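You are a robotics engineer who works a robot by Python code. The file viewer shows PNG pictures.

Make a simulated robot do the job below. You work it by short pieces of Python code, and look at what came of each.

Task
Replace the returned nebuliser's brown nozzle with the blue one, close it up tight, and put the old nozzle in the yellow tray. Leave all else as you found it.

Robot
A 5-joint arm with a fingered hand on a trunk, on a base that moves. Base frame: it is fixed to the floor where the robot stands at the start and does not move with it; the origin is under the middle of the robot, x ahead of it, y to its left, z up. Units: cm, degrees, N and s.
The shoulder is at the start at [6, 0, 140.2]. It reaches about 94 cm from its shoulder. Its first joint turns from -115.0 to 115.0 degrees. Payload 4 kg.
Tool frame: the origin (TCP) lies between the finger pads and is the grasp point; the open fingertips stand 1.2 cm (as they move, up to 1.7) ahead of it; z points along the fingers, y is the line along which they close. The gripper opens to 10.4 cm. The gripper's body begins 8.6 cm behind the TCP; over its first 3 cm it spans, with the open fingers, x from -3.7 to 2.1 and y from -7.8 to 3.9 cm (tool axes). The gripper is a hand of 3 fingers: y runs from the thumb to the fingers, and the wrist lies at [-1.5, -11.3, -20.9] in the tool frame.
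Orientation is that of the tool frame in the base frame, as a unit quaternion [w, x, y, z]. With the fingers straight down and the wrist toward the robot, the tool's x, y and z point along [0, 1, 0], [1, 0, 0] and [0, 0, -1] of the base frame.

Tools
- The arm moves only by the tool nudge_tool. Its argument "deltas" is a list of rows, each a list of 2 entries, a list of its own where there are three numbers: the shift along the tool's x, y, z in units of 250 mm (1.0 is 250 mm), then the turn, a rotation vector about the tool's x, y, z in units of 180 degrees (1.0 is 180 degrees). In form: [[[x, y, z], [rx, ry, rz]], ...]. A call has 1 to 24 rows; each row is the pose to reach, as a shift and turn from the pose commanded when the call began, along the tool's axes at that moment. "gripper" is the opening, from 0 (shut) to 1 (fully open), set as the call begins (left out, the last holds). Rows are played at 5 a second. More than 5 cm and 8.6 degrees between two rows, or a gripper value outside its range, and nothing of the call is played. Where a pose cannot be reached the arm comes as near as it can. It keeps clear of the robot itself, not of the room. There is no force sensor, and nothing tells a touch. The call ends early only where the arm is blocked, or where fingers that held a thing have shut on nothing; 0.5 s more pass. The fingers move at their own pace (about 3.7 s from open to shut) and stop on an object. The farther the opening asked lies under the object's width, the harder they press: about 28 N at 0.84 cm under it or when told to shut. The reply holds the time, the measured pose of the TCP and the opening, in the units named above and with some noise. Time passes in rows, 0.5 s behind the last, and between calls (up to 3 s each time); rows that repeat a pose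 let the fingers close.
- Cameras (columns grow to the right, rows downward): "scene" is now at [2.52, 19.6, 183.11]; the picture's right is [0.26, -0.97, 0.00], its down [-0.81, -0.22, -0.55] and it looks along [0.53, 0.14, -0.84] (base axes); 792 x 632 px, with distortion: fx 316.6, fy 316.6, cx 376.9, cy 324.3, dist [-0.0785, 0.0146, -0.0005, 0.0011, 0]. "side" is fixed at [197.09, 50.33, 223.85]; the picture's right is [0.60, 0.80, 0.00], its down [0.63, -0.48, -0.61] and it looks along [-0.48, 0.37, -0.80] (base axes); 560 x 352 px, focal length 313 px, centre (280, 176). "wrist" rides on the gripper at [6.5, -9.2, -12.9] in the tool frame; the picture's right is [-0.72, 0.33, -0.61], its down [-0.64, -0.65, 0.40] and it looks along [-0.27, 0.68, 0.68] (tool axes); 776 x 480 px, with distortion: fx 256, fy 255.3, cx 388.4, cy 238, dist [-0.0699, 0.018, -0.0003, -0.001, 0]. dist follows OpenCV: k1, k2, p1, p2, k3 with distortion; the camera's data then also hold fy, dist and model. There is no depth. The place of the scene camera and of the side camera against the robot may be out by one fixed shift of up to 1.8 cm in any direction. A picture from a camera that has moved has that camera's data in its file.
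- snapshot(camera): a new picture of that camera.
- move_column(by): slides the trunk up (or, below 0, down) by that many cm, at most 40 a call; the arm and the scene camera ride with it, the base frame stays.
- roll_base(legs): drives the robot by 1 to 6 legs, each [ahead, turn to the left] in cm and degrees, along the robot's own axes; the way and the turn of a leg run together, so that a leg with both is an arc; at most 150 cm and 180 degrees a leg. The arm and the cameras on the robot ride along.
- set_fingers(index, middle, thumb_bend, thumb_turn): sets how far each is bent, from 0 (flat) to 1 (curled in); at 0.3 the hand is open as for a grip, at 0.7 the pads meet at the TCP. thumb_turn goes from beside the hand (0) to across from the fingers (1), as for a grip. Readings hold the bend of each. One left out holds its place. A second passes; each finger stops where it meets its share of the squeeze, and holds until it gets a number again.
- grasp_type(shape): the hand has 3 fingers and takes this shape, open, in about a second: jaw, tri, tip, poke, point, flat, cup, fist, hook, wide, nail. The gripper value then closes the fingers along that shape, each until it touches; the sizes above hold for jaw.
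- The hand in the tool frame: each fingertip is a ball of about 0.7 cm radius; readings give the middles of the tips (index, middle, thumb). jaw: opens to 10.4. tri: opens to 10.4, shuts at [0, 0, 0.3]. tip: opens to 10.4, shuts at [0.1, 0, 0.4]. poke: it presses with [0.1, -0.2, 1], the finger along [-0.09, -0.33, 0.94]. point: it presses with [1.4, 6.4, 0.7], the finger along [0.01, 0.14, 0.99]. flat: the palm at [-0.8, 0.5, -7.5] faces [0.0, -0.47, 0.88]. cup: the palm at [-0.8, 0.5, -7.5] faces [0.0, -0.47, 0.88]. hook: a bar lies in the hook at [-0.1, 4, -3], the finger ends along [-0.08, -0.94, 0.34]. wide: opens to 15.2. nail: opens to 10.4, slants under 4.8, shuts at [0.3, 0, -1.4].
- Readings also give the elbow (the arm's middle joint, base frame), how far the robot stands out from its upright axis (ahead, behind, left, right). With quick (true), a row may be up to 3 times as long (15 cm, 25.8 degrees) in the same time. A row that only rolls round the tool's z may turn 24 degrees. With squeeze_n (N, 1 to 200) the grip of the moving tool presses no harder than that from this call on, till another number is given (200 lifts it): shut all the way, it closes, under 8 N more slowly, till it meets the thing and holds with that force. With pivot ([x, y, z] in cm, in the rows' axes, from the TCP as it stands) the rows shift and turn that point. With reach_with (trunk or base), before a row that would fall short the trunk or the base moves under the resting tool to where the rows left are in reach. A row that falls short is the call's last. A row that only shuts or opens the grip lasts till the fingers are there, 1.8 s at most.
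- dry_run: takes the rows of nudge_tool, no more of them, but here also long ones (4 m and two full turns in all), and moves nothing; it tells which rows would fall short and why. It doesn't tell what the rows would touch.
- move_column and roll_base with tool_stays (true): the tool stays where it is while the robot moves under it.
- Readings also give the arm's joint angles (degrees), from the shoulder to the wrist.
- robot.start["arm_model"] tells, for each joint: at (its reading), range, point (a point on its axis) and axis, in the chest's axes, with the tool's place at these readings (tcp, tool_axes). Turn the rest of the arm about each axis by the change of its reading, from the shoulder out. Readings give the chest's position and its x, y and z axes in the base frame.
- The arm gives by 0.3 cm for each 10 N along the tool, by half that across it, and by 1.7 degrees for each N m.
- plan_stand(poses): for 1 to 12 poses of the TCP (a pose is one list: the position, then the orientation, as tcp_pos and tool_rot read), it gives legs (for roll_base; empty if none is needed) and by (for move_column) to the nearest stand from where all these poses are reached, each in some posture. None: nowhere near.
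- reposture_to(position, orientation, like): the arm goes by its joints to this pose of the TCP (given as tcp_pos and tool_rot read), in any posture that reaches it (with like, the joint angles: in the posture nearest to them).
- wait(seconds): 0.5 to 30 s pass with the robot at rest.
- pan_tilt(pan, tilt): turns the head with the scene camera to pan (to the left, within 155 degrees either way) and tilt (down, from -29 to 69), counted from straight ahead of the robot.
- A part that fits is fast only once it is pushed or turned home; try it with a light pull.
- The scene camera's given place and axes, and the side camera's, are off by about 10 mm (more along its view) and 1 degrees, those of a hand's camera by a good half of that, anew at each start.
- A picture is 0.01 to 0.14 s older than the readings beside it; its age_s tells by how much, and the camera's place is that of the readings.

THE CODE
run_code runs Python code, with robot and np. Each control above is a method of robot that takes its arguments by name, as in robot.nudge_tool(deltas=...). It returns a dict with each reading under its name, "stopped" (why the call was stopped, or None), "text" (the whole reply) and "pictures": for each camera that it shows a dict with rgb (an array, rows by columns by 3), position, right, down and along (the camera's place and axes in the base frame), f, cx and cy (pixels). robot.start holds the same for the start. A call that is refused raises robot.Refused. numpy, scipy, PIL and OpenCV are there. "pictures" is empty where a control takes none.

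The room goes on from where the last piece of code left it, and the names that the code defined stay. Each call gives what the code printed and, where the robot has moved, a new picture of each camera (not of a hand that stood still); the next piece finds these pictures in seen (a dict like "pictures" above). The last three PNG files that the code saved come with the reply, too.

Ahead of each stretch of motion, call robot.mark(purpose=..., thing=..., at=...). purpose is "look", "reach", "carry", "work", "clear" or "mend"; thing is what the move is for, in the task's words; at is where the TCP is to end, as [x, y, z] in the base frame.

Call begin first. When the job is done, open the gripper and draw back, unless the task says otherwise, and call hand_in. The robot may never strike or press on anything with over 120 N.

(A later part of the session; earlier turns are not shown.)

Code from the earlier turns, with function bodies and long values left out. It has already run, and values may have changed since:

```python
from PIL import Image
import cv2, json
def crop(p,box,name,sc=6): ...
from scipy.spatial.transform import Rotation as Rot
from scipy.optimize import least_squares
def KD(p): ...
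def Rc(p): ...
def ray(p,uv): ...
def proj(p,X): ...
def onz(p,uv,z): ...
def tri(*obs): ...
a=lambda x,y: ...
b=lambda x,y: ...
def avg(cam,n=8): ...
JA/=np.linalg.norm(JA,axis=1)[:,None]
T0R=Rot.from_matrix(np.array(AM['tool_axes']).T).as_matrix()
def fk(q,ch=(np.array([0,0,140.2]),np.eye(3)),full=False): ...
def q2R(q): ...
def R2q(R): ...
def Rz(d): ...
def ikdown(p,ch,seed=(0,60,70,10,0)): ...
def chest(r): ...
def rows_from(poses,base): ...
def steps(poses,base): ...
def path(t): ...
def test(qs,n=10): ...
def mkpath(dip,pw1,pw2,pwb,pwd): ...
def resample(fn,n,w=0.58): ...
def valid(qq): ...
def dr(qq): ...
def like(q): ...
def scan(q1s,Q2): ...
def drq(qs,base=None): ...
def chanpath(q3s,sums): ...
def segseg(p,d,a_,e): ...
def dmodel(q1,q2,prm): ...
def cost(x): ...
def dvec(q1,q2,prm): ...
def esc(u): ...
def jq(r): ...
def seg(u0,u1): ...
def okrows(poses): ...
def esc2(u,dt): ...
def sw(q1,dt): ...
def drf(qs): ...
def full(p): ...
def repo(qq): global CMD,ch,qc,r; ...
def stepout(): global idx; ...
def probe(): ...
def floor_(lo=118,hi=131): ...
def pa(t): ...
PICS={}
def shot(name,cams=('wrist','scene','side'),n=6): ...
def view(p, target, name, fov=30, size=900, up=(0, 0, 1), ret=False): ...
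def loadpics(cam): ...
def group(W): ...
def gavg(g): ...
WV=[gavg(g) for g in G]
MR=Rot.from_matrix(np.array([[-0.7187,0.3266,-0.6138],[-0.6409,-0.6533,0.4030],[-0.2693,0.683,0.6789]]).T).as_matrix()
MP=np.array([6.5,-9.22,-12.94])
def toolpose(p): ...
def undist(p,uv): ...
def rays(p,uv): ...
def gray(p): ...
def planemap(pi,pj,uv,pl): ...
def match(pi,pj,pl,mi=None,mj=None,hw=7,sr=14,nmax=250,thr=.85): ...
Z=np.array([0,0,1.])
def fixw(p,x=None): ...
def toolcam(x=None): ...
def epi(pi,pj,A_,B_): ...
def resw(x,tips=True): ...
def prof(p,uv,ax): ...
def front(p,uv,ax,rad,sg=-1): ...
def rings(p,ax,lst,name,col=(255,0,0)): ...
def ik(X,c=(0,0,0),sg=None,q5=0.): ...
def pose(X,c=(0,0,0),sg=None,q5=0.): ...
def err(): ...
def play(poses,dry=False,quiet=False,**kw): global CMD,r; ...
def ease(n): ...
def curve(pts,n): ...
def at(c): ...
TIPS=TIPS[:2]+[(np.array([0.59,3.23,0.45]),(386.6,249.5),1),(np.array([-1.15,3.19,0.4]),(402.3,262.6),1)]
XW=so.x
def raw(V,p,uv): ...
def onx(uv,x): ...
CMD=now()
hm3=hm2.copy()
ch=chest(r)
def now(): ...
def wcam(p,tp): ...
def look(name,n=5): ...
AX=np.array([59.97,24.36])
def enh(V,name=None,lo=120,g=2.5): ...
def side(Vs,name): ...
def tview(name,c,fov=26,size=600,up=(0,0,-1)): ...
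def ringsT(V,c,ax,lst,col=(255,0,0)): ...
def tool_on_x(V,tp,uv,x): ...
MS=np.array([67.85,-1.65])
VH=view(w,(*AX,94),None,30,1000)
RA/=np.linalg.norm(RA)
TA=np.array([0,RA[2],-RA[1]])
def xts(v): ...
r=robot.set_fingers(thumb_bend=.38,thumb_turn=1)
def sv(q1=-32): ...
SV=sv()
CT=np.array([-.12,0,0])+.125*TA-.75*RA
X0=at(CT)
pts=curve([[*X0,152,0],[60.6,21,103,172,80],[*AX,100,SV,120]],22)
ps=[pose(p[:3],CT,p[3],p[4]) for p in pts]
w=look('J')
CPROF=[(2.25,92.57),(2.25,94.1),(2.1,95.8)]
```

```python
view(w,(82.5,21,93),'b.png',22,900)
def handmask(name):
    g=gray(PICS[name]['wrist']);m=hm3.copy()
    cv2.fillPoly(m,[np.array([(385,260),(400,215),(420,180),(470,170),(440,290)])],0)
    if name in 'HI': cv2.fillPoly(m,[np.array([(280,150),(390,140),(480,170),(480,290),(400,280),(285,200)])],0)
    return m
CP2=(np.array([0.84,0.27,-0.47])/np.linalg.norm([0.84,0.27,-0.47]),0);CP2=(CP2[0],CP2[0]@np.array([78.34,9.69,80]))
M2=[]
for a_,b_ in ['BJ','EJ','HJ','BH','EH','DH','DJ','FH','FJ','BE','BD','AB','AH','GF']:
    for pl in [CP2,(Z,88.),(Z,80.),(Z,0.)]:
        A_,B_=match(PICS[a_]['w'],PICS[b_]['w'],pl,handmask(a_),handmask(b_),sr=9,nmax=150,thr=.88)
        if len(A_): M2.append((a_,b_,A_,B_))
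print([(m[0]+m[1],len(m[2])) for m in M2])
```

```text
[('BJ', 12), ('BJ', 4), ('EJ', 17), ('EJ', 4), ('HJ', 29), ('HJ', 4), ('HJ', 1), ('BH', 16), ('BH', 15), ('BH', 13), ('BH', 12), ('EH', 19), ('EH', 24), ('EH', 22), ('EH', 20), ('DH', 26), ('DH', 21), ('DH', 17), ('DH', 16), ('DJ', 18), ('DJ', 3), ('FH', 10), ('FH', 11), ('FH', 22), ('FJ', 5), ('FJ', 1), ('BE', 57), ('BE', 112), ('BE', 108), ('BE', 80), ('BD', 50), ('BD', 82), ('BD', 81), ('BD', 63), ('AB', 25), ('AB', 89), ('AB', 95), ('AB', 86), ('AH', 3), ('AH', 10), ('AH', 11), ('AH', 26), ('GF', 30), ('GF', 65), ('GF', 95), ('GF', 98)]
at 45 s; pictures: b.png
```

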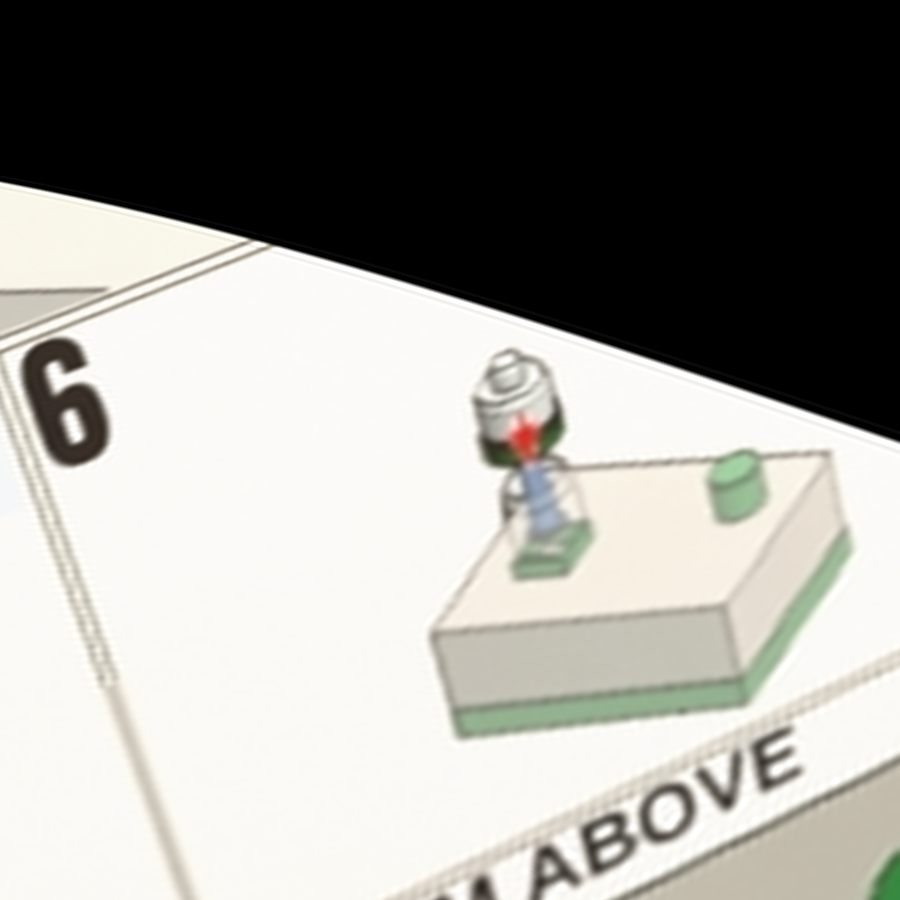

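```python
NM='ABDEFGHJ'
def camx(name,x):
    P,R=PICS[name]['w']['tp'];i=6+6*NM.index(name);P=P+x[i:i+3];R=Rot.from_rotvec(np.radians(x[i+3:i+6])).as_matrix()@R
    return P+R@(MP+x[:3]),R@Rot.from_rotvec(np.radians(x[3:6])).as_matrix()@MR
def nrm(uv): x=undist(WV[0],uv);d=np.c_[x,np.ones(len(x))];return d/np.linalg.norm(d,axis=1)[:,None]
M2n=[(a_,b_,nrm(A_),nrm(B_)) for a_,b_,A_,B_ in M2]
def res2(x,full=False):
    Cs={k:camx(k,x) for k in NM};o=[]
    for a_,b_,A_,B_ in M2n:
        da=A_@Cs[a_][1].T;db=B_@Cs[b_][1].T;t=Cs[b_][0]-Cs[a_][0];t=t/np.linalg.norm(t);na=np.cross(t,da);nb=np.cross(t,db)
        o.append(256*(na*db).sum(1)/np.sqrt((na**2).sum(1)+(nb**2).sum(1)))
    e=np.concatenate(o)
    if full: return e
    e=np.sign(e)*np.sqrt(np.log1p((e/.3)**2))*.8;tc=toolcam(x[:6])
    return np.r_[e,np.concatenate([(proj(tc,X)[0]-uv)/.7 for X,uv,_ in TIPS]),x[:6]/.5,x[6:]/np.tile([.06,.06,.06,.07,.07,.07],len(NM))]
x0=np.r_[XW,np.zeros(6*len(NM))];so=least_squares(res2,x0);print(so.x[:6],np.sqrt(np.diag(np.linalg.inv(so.jac.T@so.jac)))[:6],np.median(np.abs(res2(x0,True))),np.median(np.abs(res2(so.x,True))));print(so.x[6:].reshape(-1,6))
XW=so.x[:6].copy()
for k in NM:
    p=dict(PICS[k]['w']);p['position'],Rn=camx(k,so.x);p['right'],p['down'],p['along']=Rn.T;PICS[k]['b']=p
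VV={k:view(PICS[k]['b'],(*AX,91),None,17,600) for k in 'EHJ'};side(VV.values(),'a.png')
```

```text
[-0.29  0.   -0.07  0.18 -0.12  0.06] [0.06 0.06 0.06 0.08 0.09 0.16] 0.19646848629703034 0.055477577634466285
[[-0.01 -0.    0.01  0.05 -0.05  0.01]
 [-0.03 -0.   -0.06 -0.06  0.05  0.02]
 [ 0.01 -0.    0.   -0.02  0.02 -0.01]
 [ 0.03  0.02  0.06  0.04 -0.04 -0.03]
 [-0.02  0.01 -0.01  0.02  0.02  0.04]
 [ 0.02  0.    0.   -0.03  0.   -0.02]
 [-0.01  0.02  0.01  0.01 -0.01  0.01]
 [ 0.   -0.04 -0.01 -0.01  0.   -0.02]]
at 45 s; pictures: a.png
```

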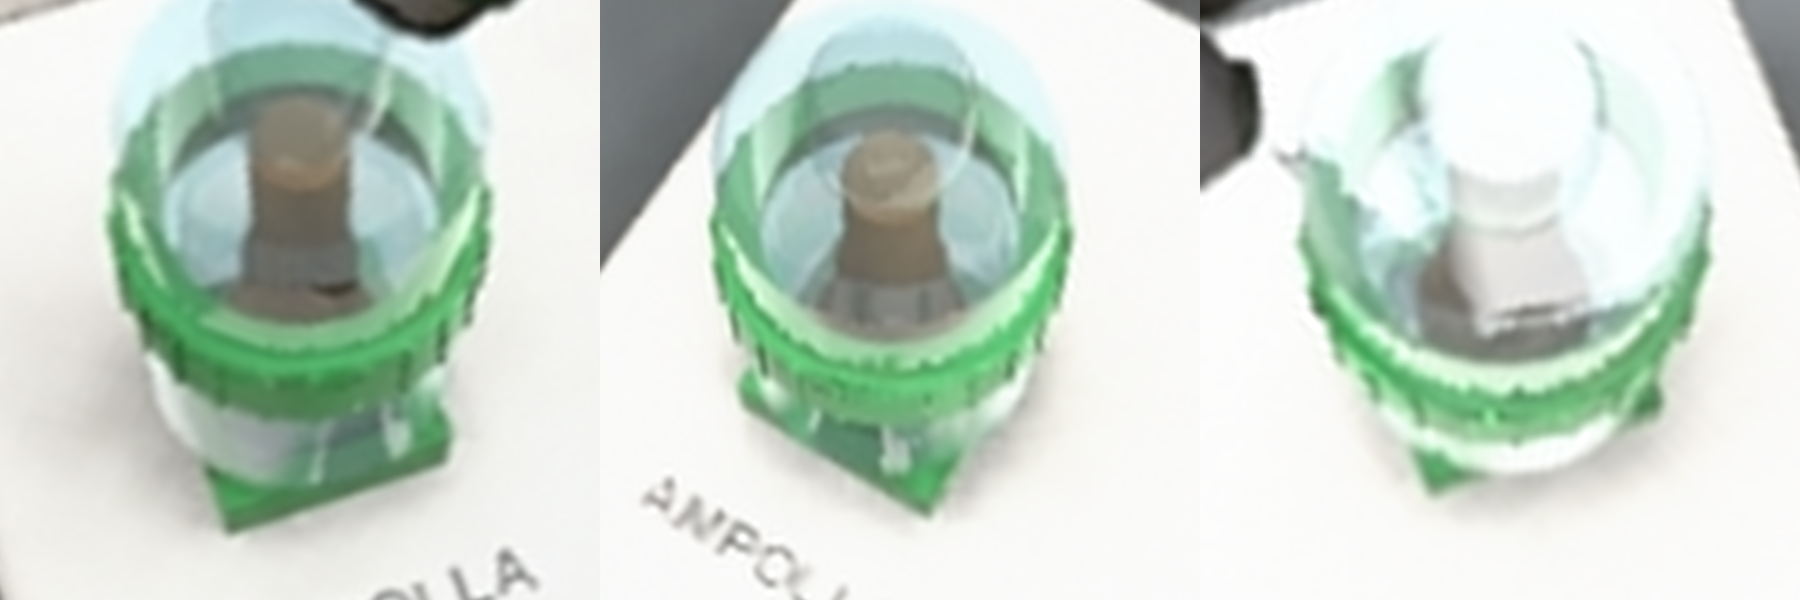

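```python
def axis_from(obs):
    A=[];bb=[]
    for V,uv in obs:
        o,d=ray(V,uv);n=np.array([-d[1],d[0]]);n/=np.linalg.norm(n);A.append(n);bb.append(n@o[:2])
    x=np.linalg.lstsq(np.array(A),np.array(bb),rcond=None)[0];return x,np.array(A)@x-bb
ax,e=axis_from([(VV['E'],(300.5,215)),(VV['H'],(293.5,228)),(VV['J'],(305.5,240))]);print(ax,e)
print('ring bottom',front(VV['E'],(300,420),ax,2.25),front(VV['H'],(293,424),ax,2.25),front(VV['J'],(310,445),ax,2.25))
print('ring top far',front(VV['E'],(300,42),ax,2.25,1),front(VV['H'],(293,63),ax,2.25,1))
print('noz top',tri((VV['E'],(299,143)),(VV['H'],(292,177))),prof(VV['E'],(299,143),ax),prof(VV['H'],(292,177),ax))
print('socket',tri((VV['E'],(446,462)),(VV['H'],(332,520))),onz(VV['E'],(229,536),88),onz(VV['H'],(332,520),88),onz(VV['J'],(232,498),88),onz(VV['J'],(462,415),88))
AX=ax
VJ=view(PICS['J']['b'],(*MS,83),None,12,500);VI=view(PICS['H']['b'],(*MS,83),None,12,500);side([VJ,VI],'a.png')
```

```text
[59.89 24.39] [ 0.03 -0.    0.03]
ring bottom 92.52 92.51 92.83
ring top far 93.95 93.93
noz top (array([59.86, 24.37, 95.41]), [0.0, 0.0]) (-0.02, 95.36) (0.01, 95.33)
socket (array([58.79, 22.27, 87.76]), [0.01, 0.01]) [57.72 25.46 88.  ] [58.74 22.22 88.  ] [61.96 23.35 88.  ] [60.93 26.56 88.  ]
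at 45 s; pictures: a.png
```

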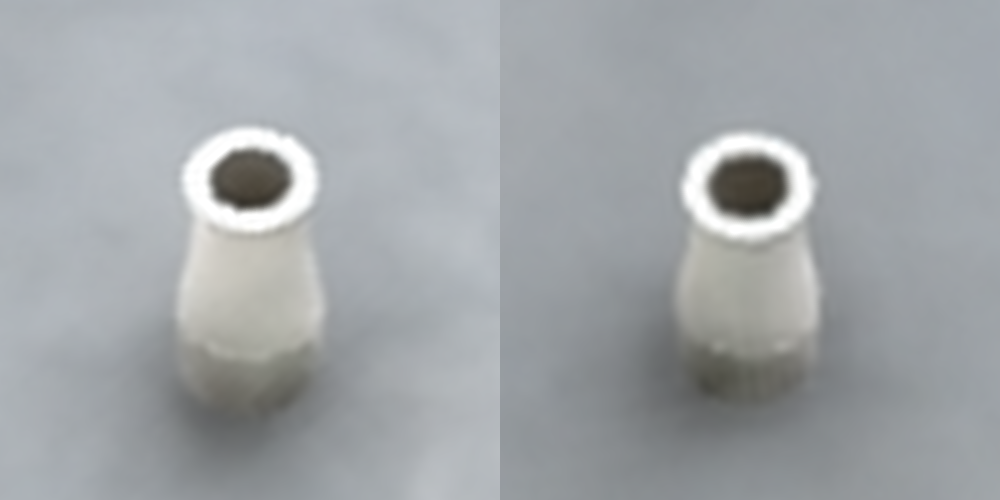

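```python
print('mouthpiece top',tri((VJ,(250,178)),(VI,(248,185))))
AX=np.array([59.86,24.39]);CMD=(CMD[0]+[-.05,0,.11],CMD[1])
CT=np.array([-.12,0,0])+.09*TA-.75*RA
tw=CMD[1]@TA;G0=np.array([*AX,93.9])
pts=curve([at(CT),G0+[0,0,3.2]+.55*tw,G0+[0,0,.5]+.5*tw,G0],10)
play([pose(p,CT,SV,120) for p in pts]);w0=look('K0')
r=robot.set_fingers(thumb_bend=.75);print(r['stopped'],r['bend'],xts(r['fingertips']),*err())
w=look('K');CPROF=[(2.25,92.5),(2.25,94.0),(2.1,95.85)]
def ov(w,ax,prof_,z=94,fov=34,size=750): return ringsT(view(w,(*ax,z),None,fov,size),(*ax,0),Z,prof_)
side([ov(w0,AX,CPROF),ov(w,AX,CPROF)],'a.png')
```

```text
mouthpiece top (array([67.85, -1.59, 85.  ]), [0.0, 0.0])
t 47.4 tcp [59.98 24.48 93.15] err [-0.21 -0.21  0.01] [ 0.02 -0.    0.12] open 5.79 [[0.73, 1.7, -2.54], [-1.01, 1.9, -2.08], [0.04, -4.91, 0.33]] [0.76, 0.73, 0.39, 0.99] [-30.7  62.6 109.6   7.8 119.8]
None [0.75, 0.71, 0.58, 1.0] [[ 0.69  3.05 -0.94]
 [-1.03  3.22 -0.17]
 [-0.8  -2.72 -1.52]] [0.13 0.2  0.42] [-0.08  0.06 -0.06]
at 49 s; pictures: scene, wrist, side, a.png
```

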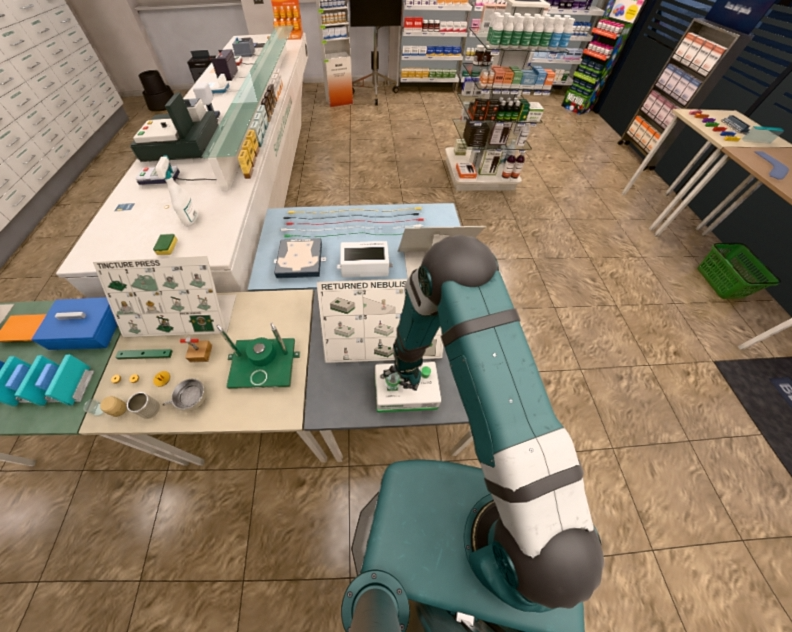

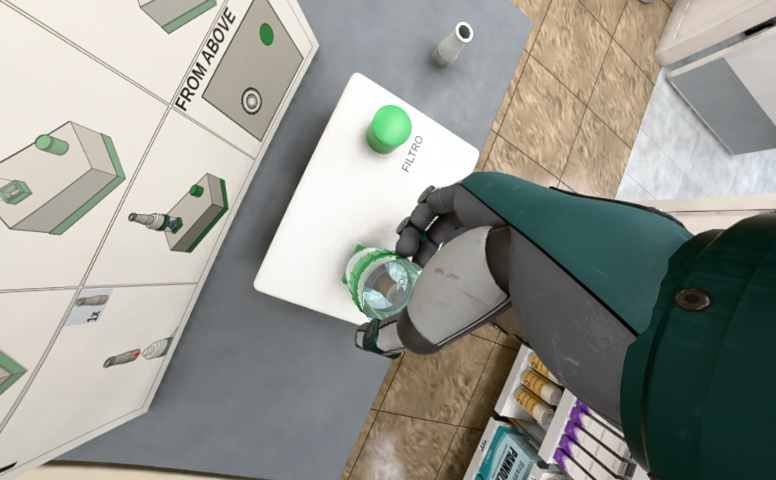

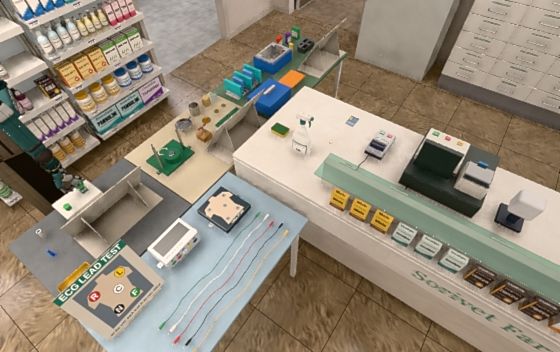

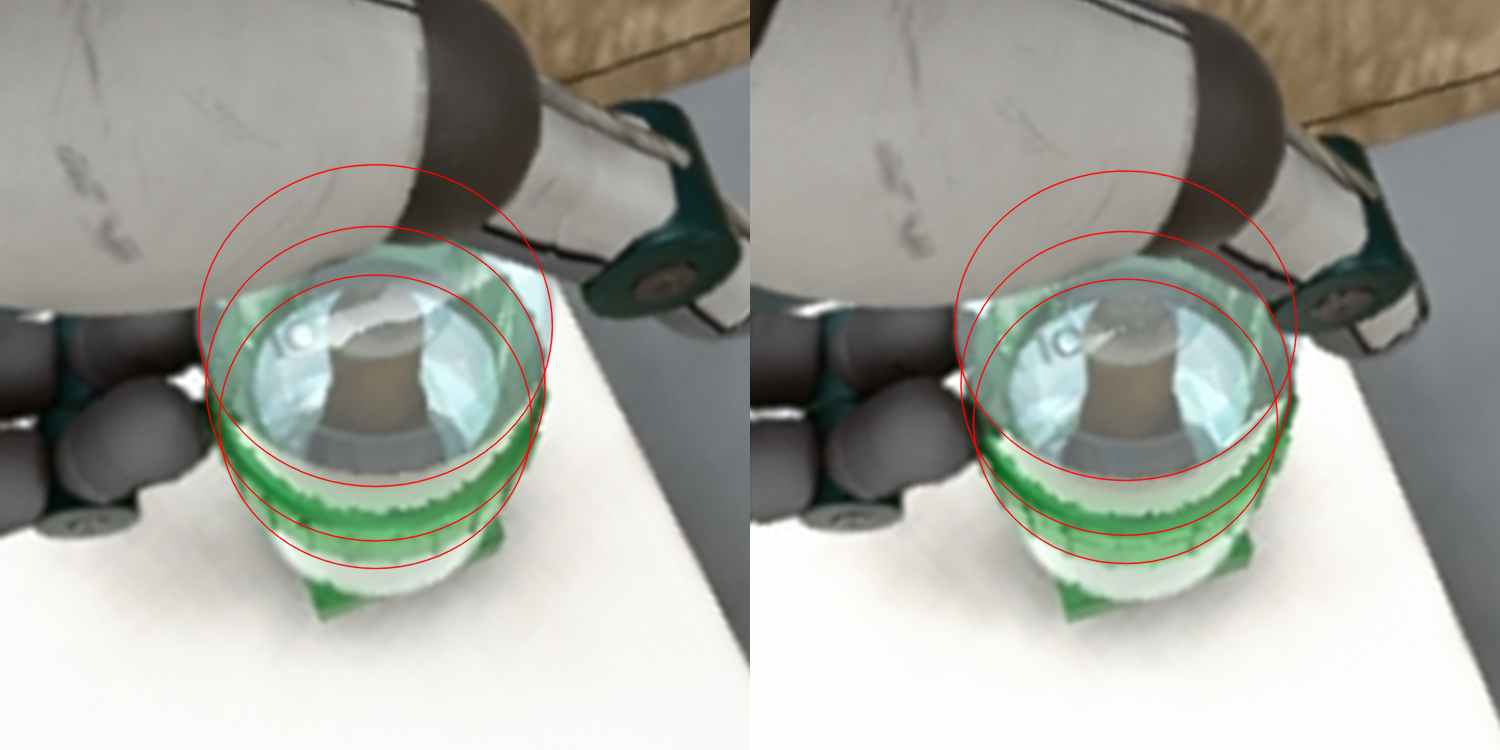

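```python
for k in ['K0','K']:
    rr=PICS[k]['r'];P,R=PICS[k]['w']['tp'];T=P+np.array(rr['fingertips'])@R.T
    print(k,'axis in tool',xts(R.T@(np.array([*AX,94])-P)),'tips r',np.linalg.norm(T[:,:2]-AX,axis=1),'z',T[:,2],'az',np.degrees(np.arctan2(T[:,1]-AX[1],T[:,0]-AX[0])))
VK=view(w,(*AX,94),None,34,750);VK0=view(w0,(*AX,94),None,34,750)
for x in (.8,1.): print('IP open',xts(tool_on_x(VK0,w0['tp'],(662,282),x)))
for x in (0,.2,.4,.6): print('IP',xts(tool_on_x(VK,w['tp'],(590,301),x)))
SC=avg('scene',10);SDd=avg('side',10);side([view(SC,(59.3,24.8,95),None,11,750),view(SDd,(59.3,24.5,95),None,6,750)],'a.png')
crop(PICS['K']['wrist'],(330,225,470,365),'b.png',7)
```

```text
K0 axis in tool [ 0.1  -0.12 -0.84] tips r [3.07 3.09 4.  ] z [94.16 93.68 95.85] az [ -77.09 -109.97   91.82]
K axis in tool [-0.26  0.29 -0.43] tips r [2.91 3.03 3.06] z [94.5  93.75 95.09] az [ -70.18 -103.94  101.02]
IP open [ 0.8  -3.06 -4.44]
IP open [ 1.   -2.93 -4.86]
IP [ 0.   -2.19 -3.14]
IP [ 0.2  -2.11 -3.55]
IP [ 0.4  -2.02 -3.96]
IP [ 0.6  -1.94 -4.37]
at 49 s; pictures: a.png, b.png
```

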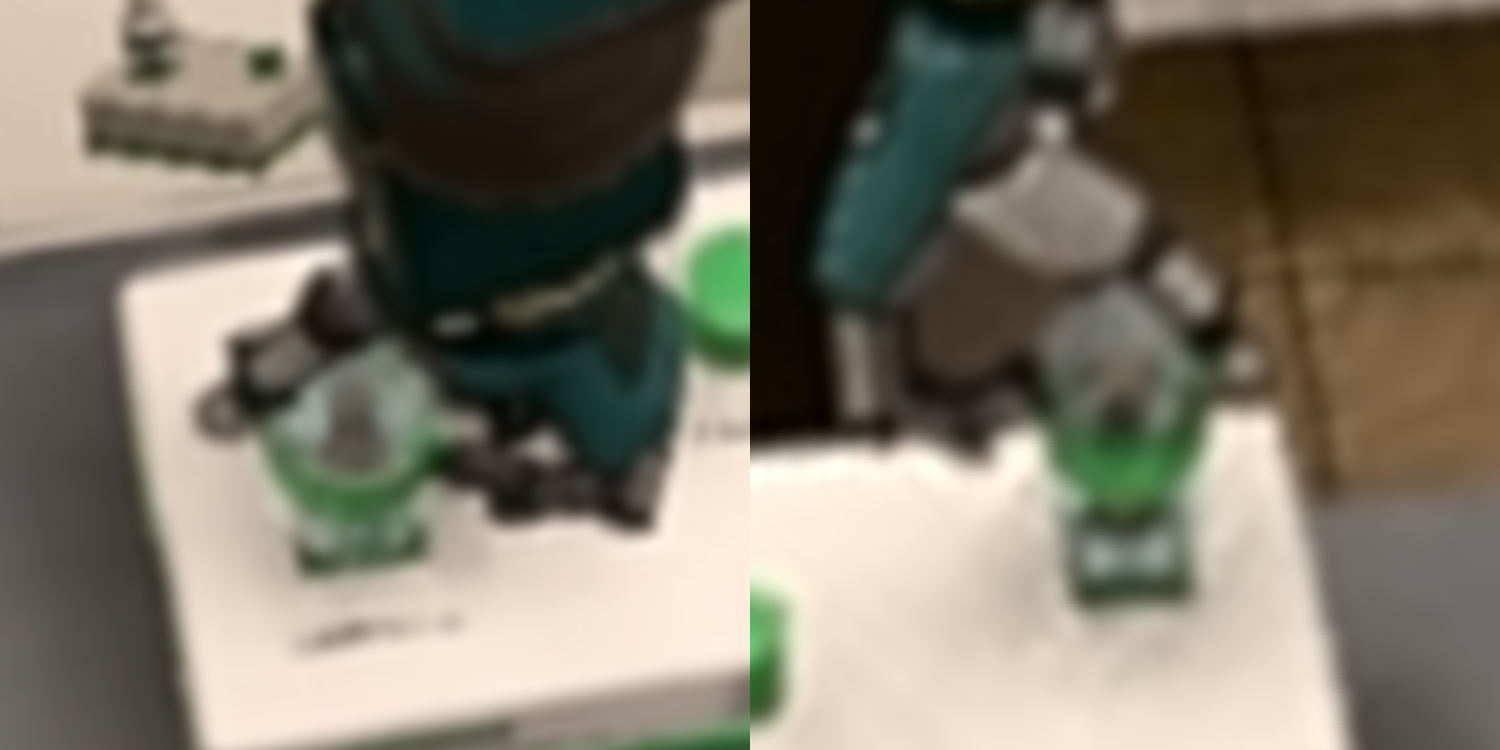

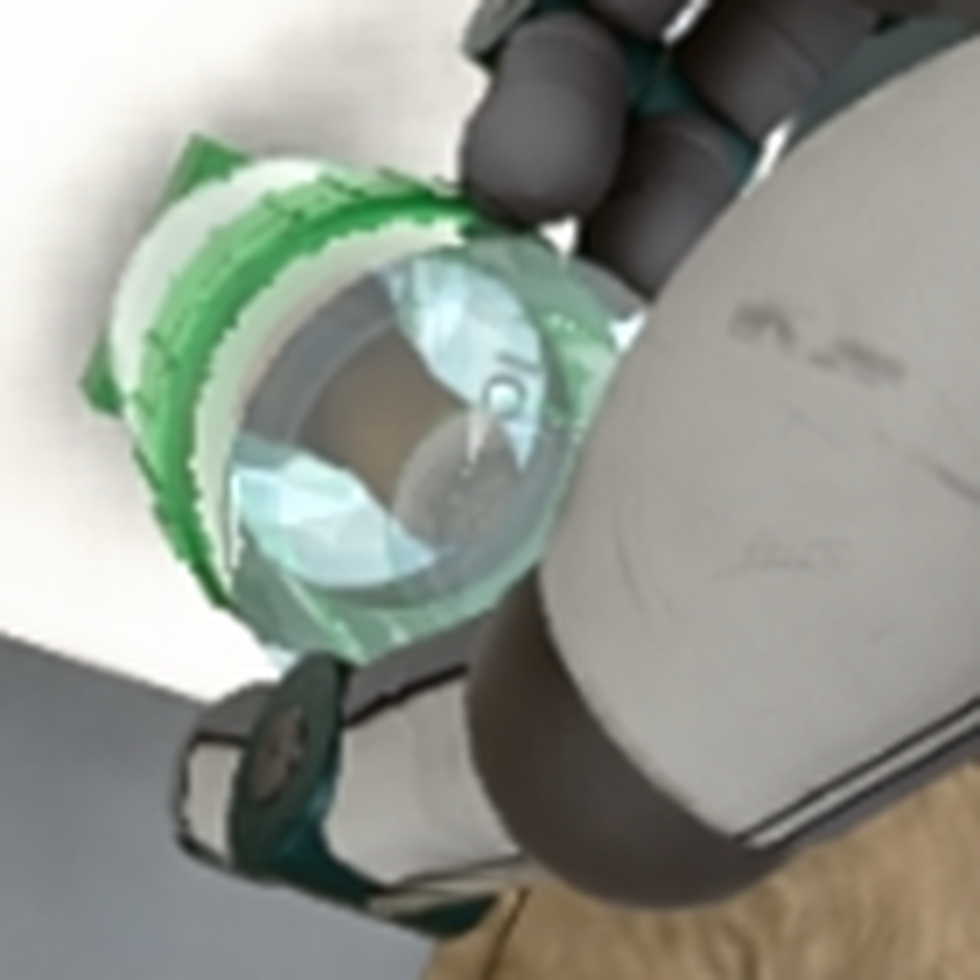

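```python
def ctv(x,t,s_=-.75): return np.array([x,0,0])+t*TA+s_*RA
CT=ctv(-.28,.33);X0=at(CT);ZG=94.35
robot.mark(purpose='work',thing='nebuliser top with the green ring',at=[*AX,94])
e_=ease(8)
play([pose(X0+(np.array([*AX,ZG])-X0)*min(1,(i+1)/2),CT,SV,120-40*e_[i]) for i in range(8)])
def state(k):
    rr=PICS[k]['r'];P,R=PICS[k]['w']['tp'];T=P+np.array(rr['fingertips'])@R.T
    print(k,'axis in tool',xts(R.T@(np.array([*AX,94])-P)),'tips r',np.linalg.norm(T[:,:2]-AX,axis=1),'z',T[:,2],'\n',xts(rr['fingertips']).round(2).tolist())
w=look('L');state('L')
def hv(k,fov=34,size=750): return tview(k,ctv(-.28,.33,-.4),fov,size,up=-RA)
side([hv('K'),hv('L')],'a.png')
def topview(p,z=88,c=(62,21),half=14,sc=25):
    n=int(2*half*sc);g=(np.arange(n)-n/2)/sc;yy,xx=np.meshgrid(-g,-g);X=np.c_[c[0]+xx.ravel(),c[1]+yy.ravel(),np.full(n*n,z)]
    cc=(X-p['position'])@Rc(p);uv=proj(p,X);uv[(cc[:,2]<0)|(np.linalg.norm(cc[:,:2],axis=1)>2.1*cc[:,2])]=-9;uv=uv.reshape(n,n,2).astype(np.float32)
    return dict(rgb=np.clip(cv2.remap(np.array(p['rgb'],np.float32),uv[...,0],uv[...,1],cv2.INTER_CUBIC),0,255))
side([topview(PICS['J']['b']),topview(w)],'b.png')
```

```text
t 50.5 tcp [59.87 24.82 93.6 ] err [-0.27 -0.35  0.33] [ 0.08 -0.13 -0.05] open 4.42 [[0.7, 2.17, -2.54], [-1.07, 2.62, -2.02], [0.1, -2.88, 0.46]] [0.74, 0.71, 0.61, 1.0] [-29.4  62.6 106.1  11.2  80.1]
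L axis in tool [ 0.15  0.23 -0.07] tips r [3.08 3.31 2.81] z [94.65 93.96 95.29] 
 [[0.7, 3.26, -0.72], [-1.07, 3.31, -0.04], [0.1, -2.58, -1.37]]
at 51 s; pictures: scene, wrist, side, a.png, b.png
```

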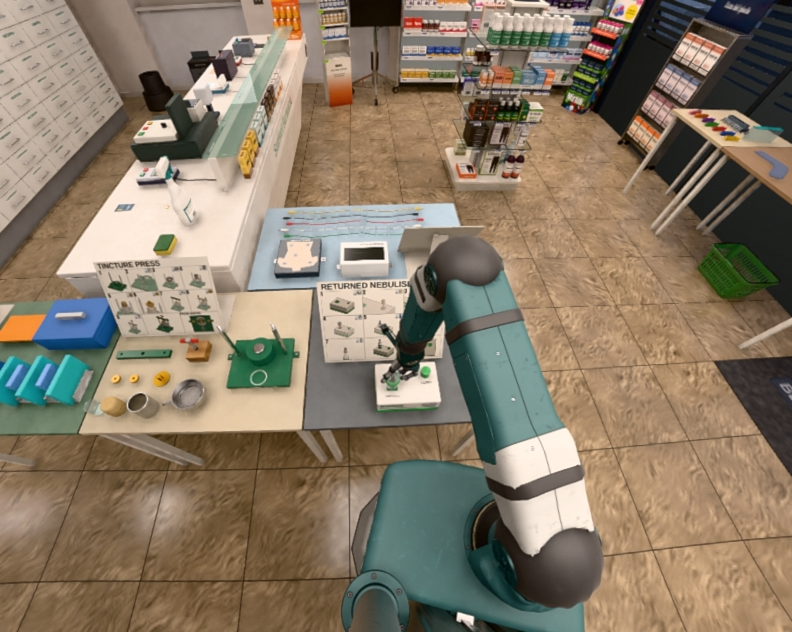

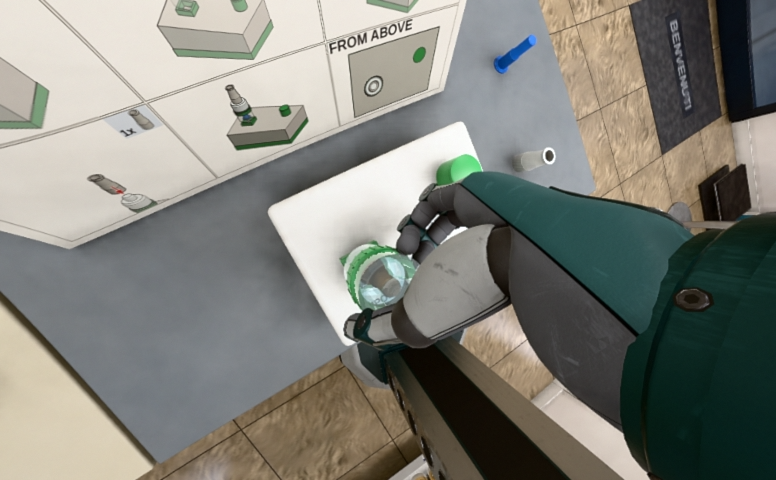

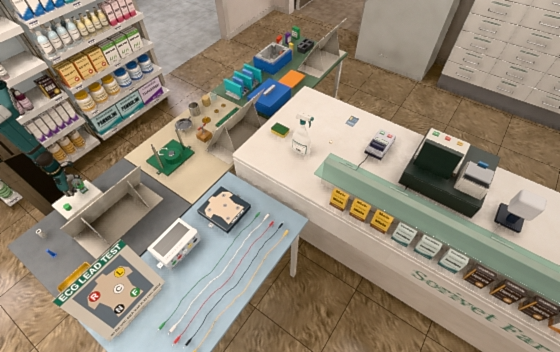

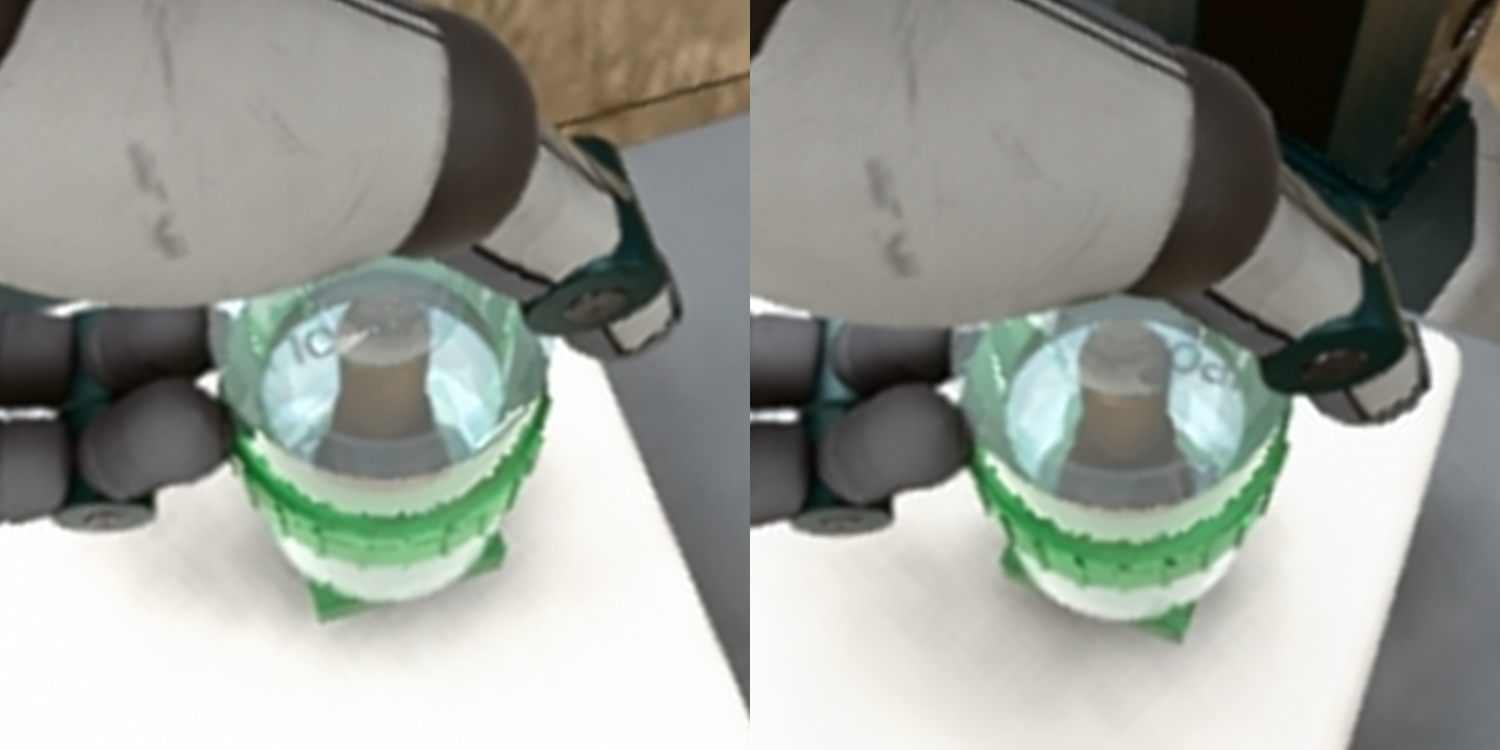

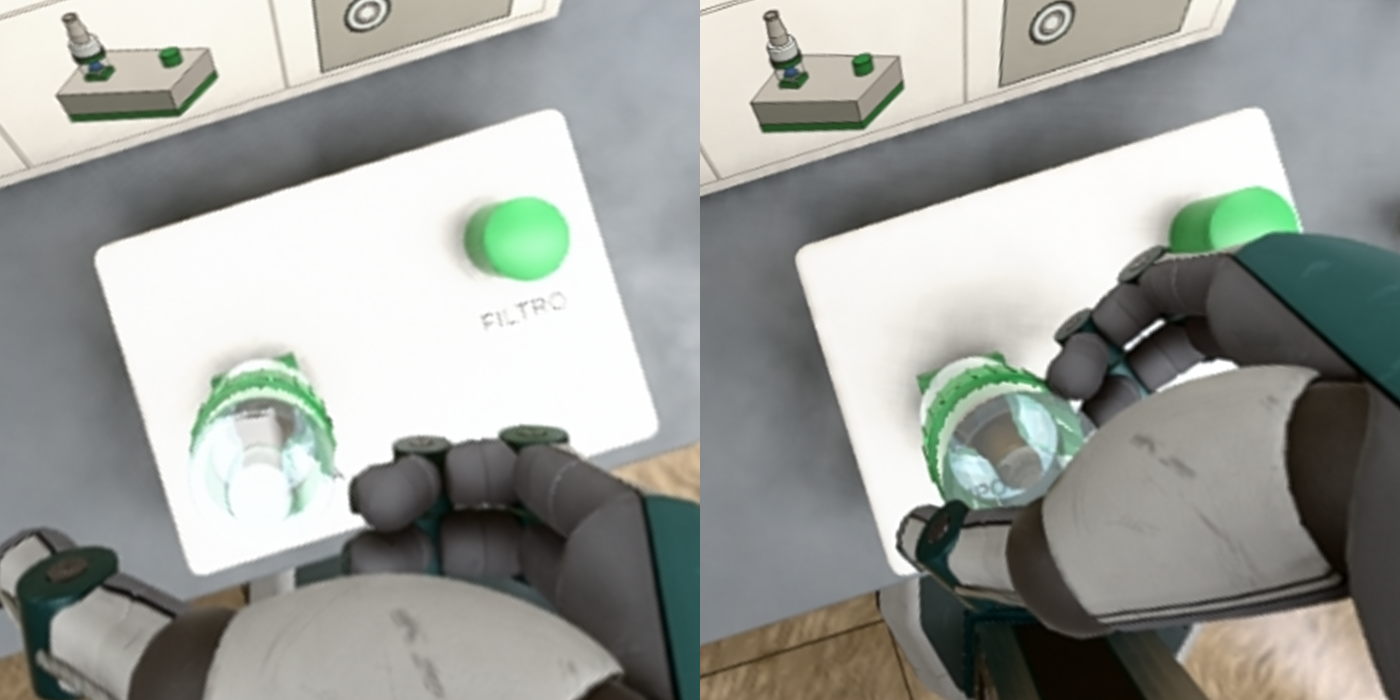

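```python
def unwrap(p,ax,rad=2.27,z0=91.8,z1=95.4,sc=4,zs=40,span=75):
    az0=np.degrees(np.arctan2(*(p['position'][:2]-ax)[::-1]));A=np.arange(-180,180,1/sc);zz=np.arange(z1,z0,-1/zs);aa,z_=np.meshgrid(np.radians(A),zz)
    uv=proj(p,np.c_[ax[0]+rad*np.cos(aa.ravel()),ax[1]+rad*np.sin(aa.ravel()),z_.ravel()]).reshape(*aa.shape,2).astype(np.float32)
    im=np.clip(cv2.remap(np.array(p['rgb'],np.float32),uv[...,0],uv[...,1],cv2.INTER_CUBIC),0,255).astype(np.uint8)
    im[:,np.abs((A-az0+180)%360-180)>span]=128;im[:4,::10*sc]=(255,0,0);im[:10,::90*sc]=(0,0,255);return im
def strips(keys,name,**kw): Image.fromarray(np.vstack([unwrap(PICS[k].get('b',PICS[k]['w']),AX,**kw) for k in keys])).save(name)
strips(['D','H','J','K0','K','L'],'a.png')
im=np.vstack([unwrap(PICS[k]['w'],AX,sc=8,zs=70)[:,(180-65)*8:(180+115)*8] for k in ['K0','K','L']]);Image.fromarray(im).save('b.png')
```

```text
at 51 s; pictures: a.png, b.png
```

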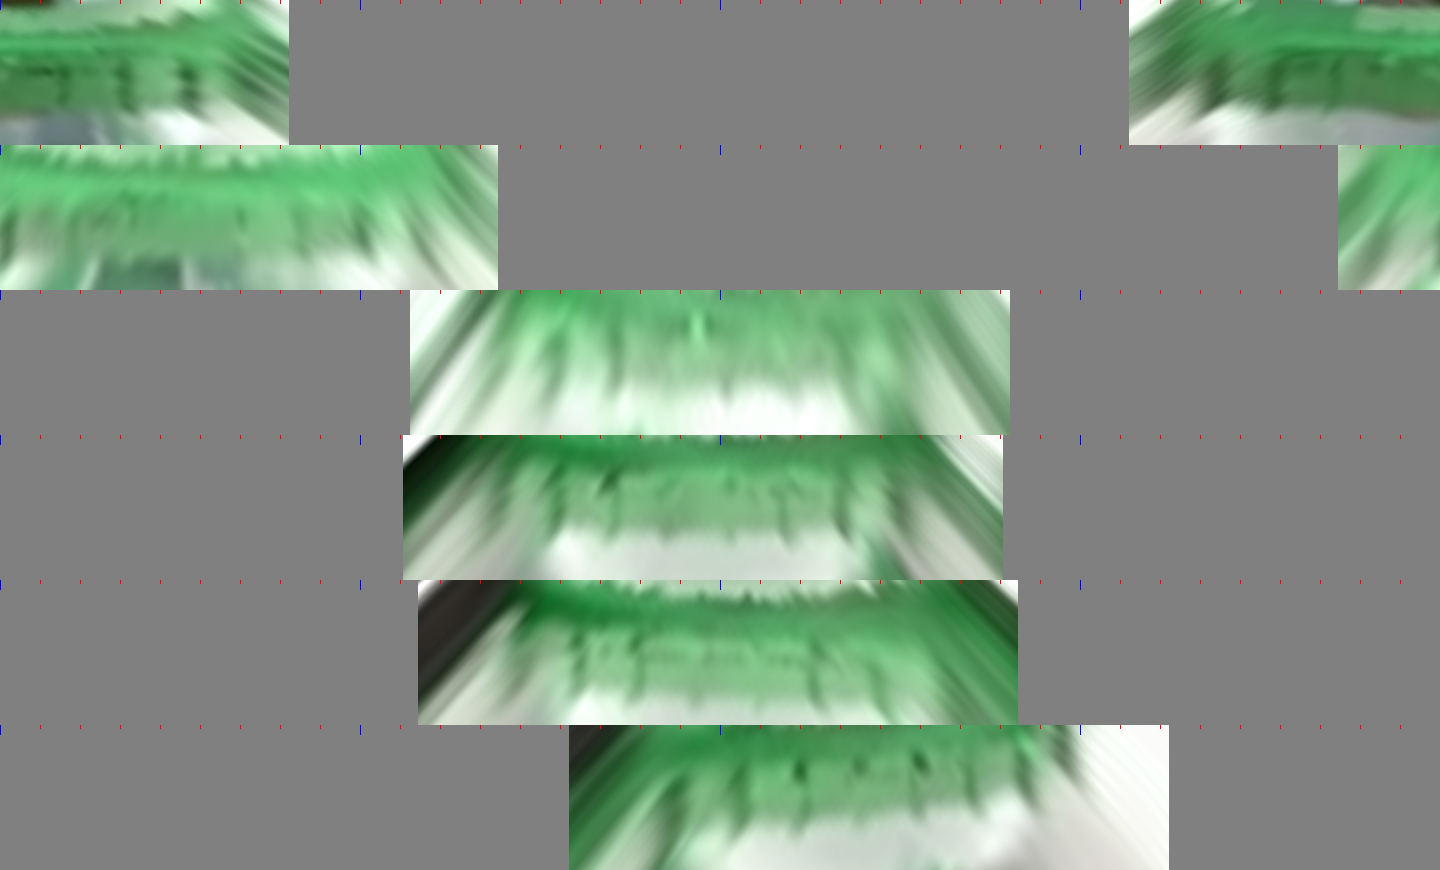

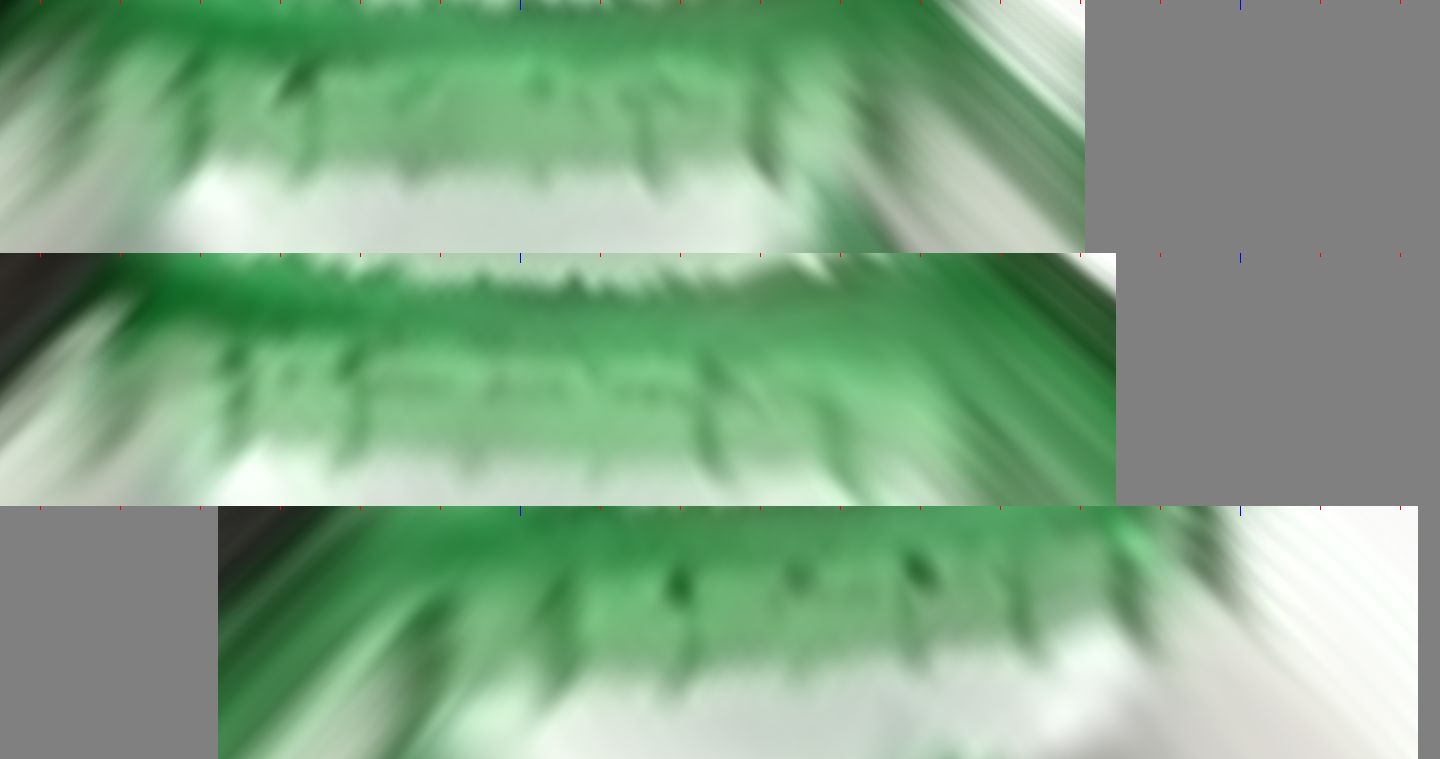

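```python
def turn(qa,qb,n,ct,z,z2=None,**kw):
    X0=at(ct);e_=ease(n);z2=z if z2 is None else z2
    return play([pose(X0+(np.array([*AX,z])-X0)*min(1,(i+1)/2)+[0,0,(z2-z)*e_[i]],ct,SV,qa+(qb-qa)*e_[i]) for i in range(n)],**kw)
CT=ctv(.0,.35);turn(80,27.5,10,CT,94.6,94.7)
w=look('M');state('M');side([hv('L'),hv('M')],'a.png')
im=np.vstack([unwrap(PICS[k]['w'],AX,sc=8,zs=70)[:,(180-20)*8:(180+160)*8] for k in ['K0','L','M']]);Image.fromarray(im).save('b.png')
```

```text
t 52.9 tcp [59.51 24.37 93.95] err [-0.01 -0.16 -0.02] [ 0.22 -0.36 -0.08] open 4.4 [[0.74, 2.23, -2.49], [-1.0, 2.66, -1.95], [0.15, -2.77, 0.48]] [0.73, 0.7, 0.62, 1.0] [-30.   63.9 100.3  15.4  27.5]
M axis in tool [ 0.16  0.37 -0.07] tips r [2.97 3.15 2.88] z [94.6 93.9 95.2] 
 [[0.74, 3.28, -0.65], [-1.0, 3.3, 0.04], [0.15, -2.5, -1.28]]
at 53 s; pictures: scene, wrist, side, a.png, b.png
```

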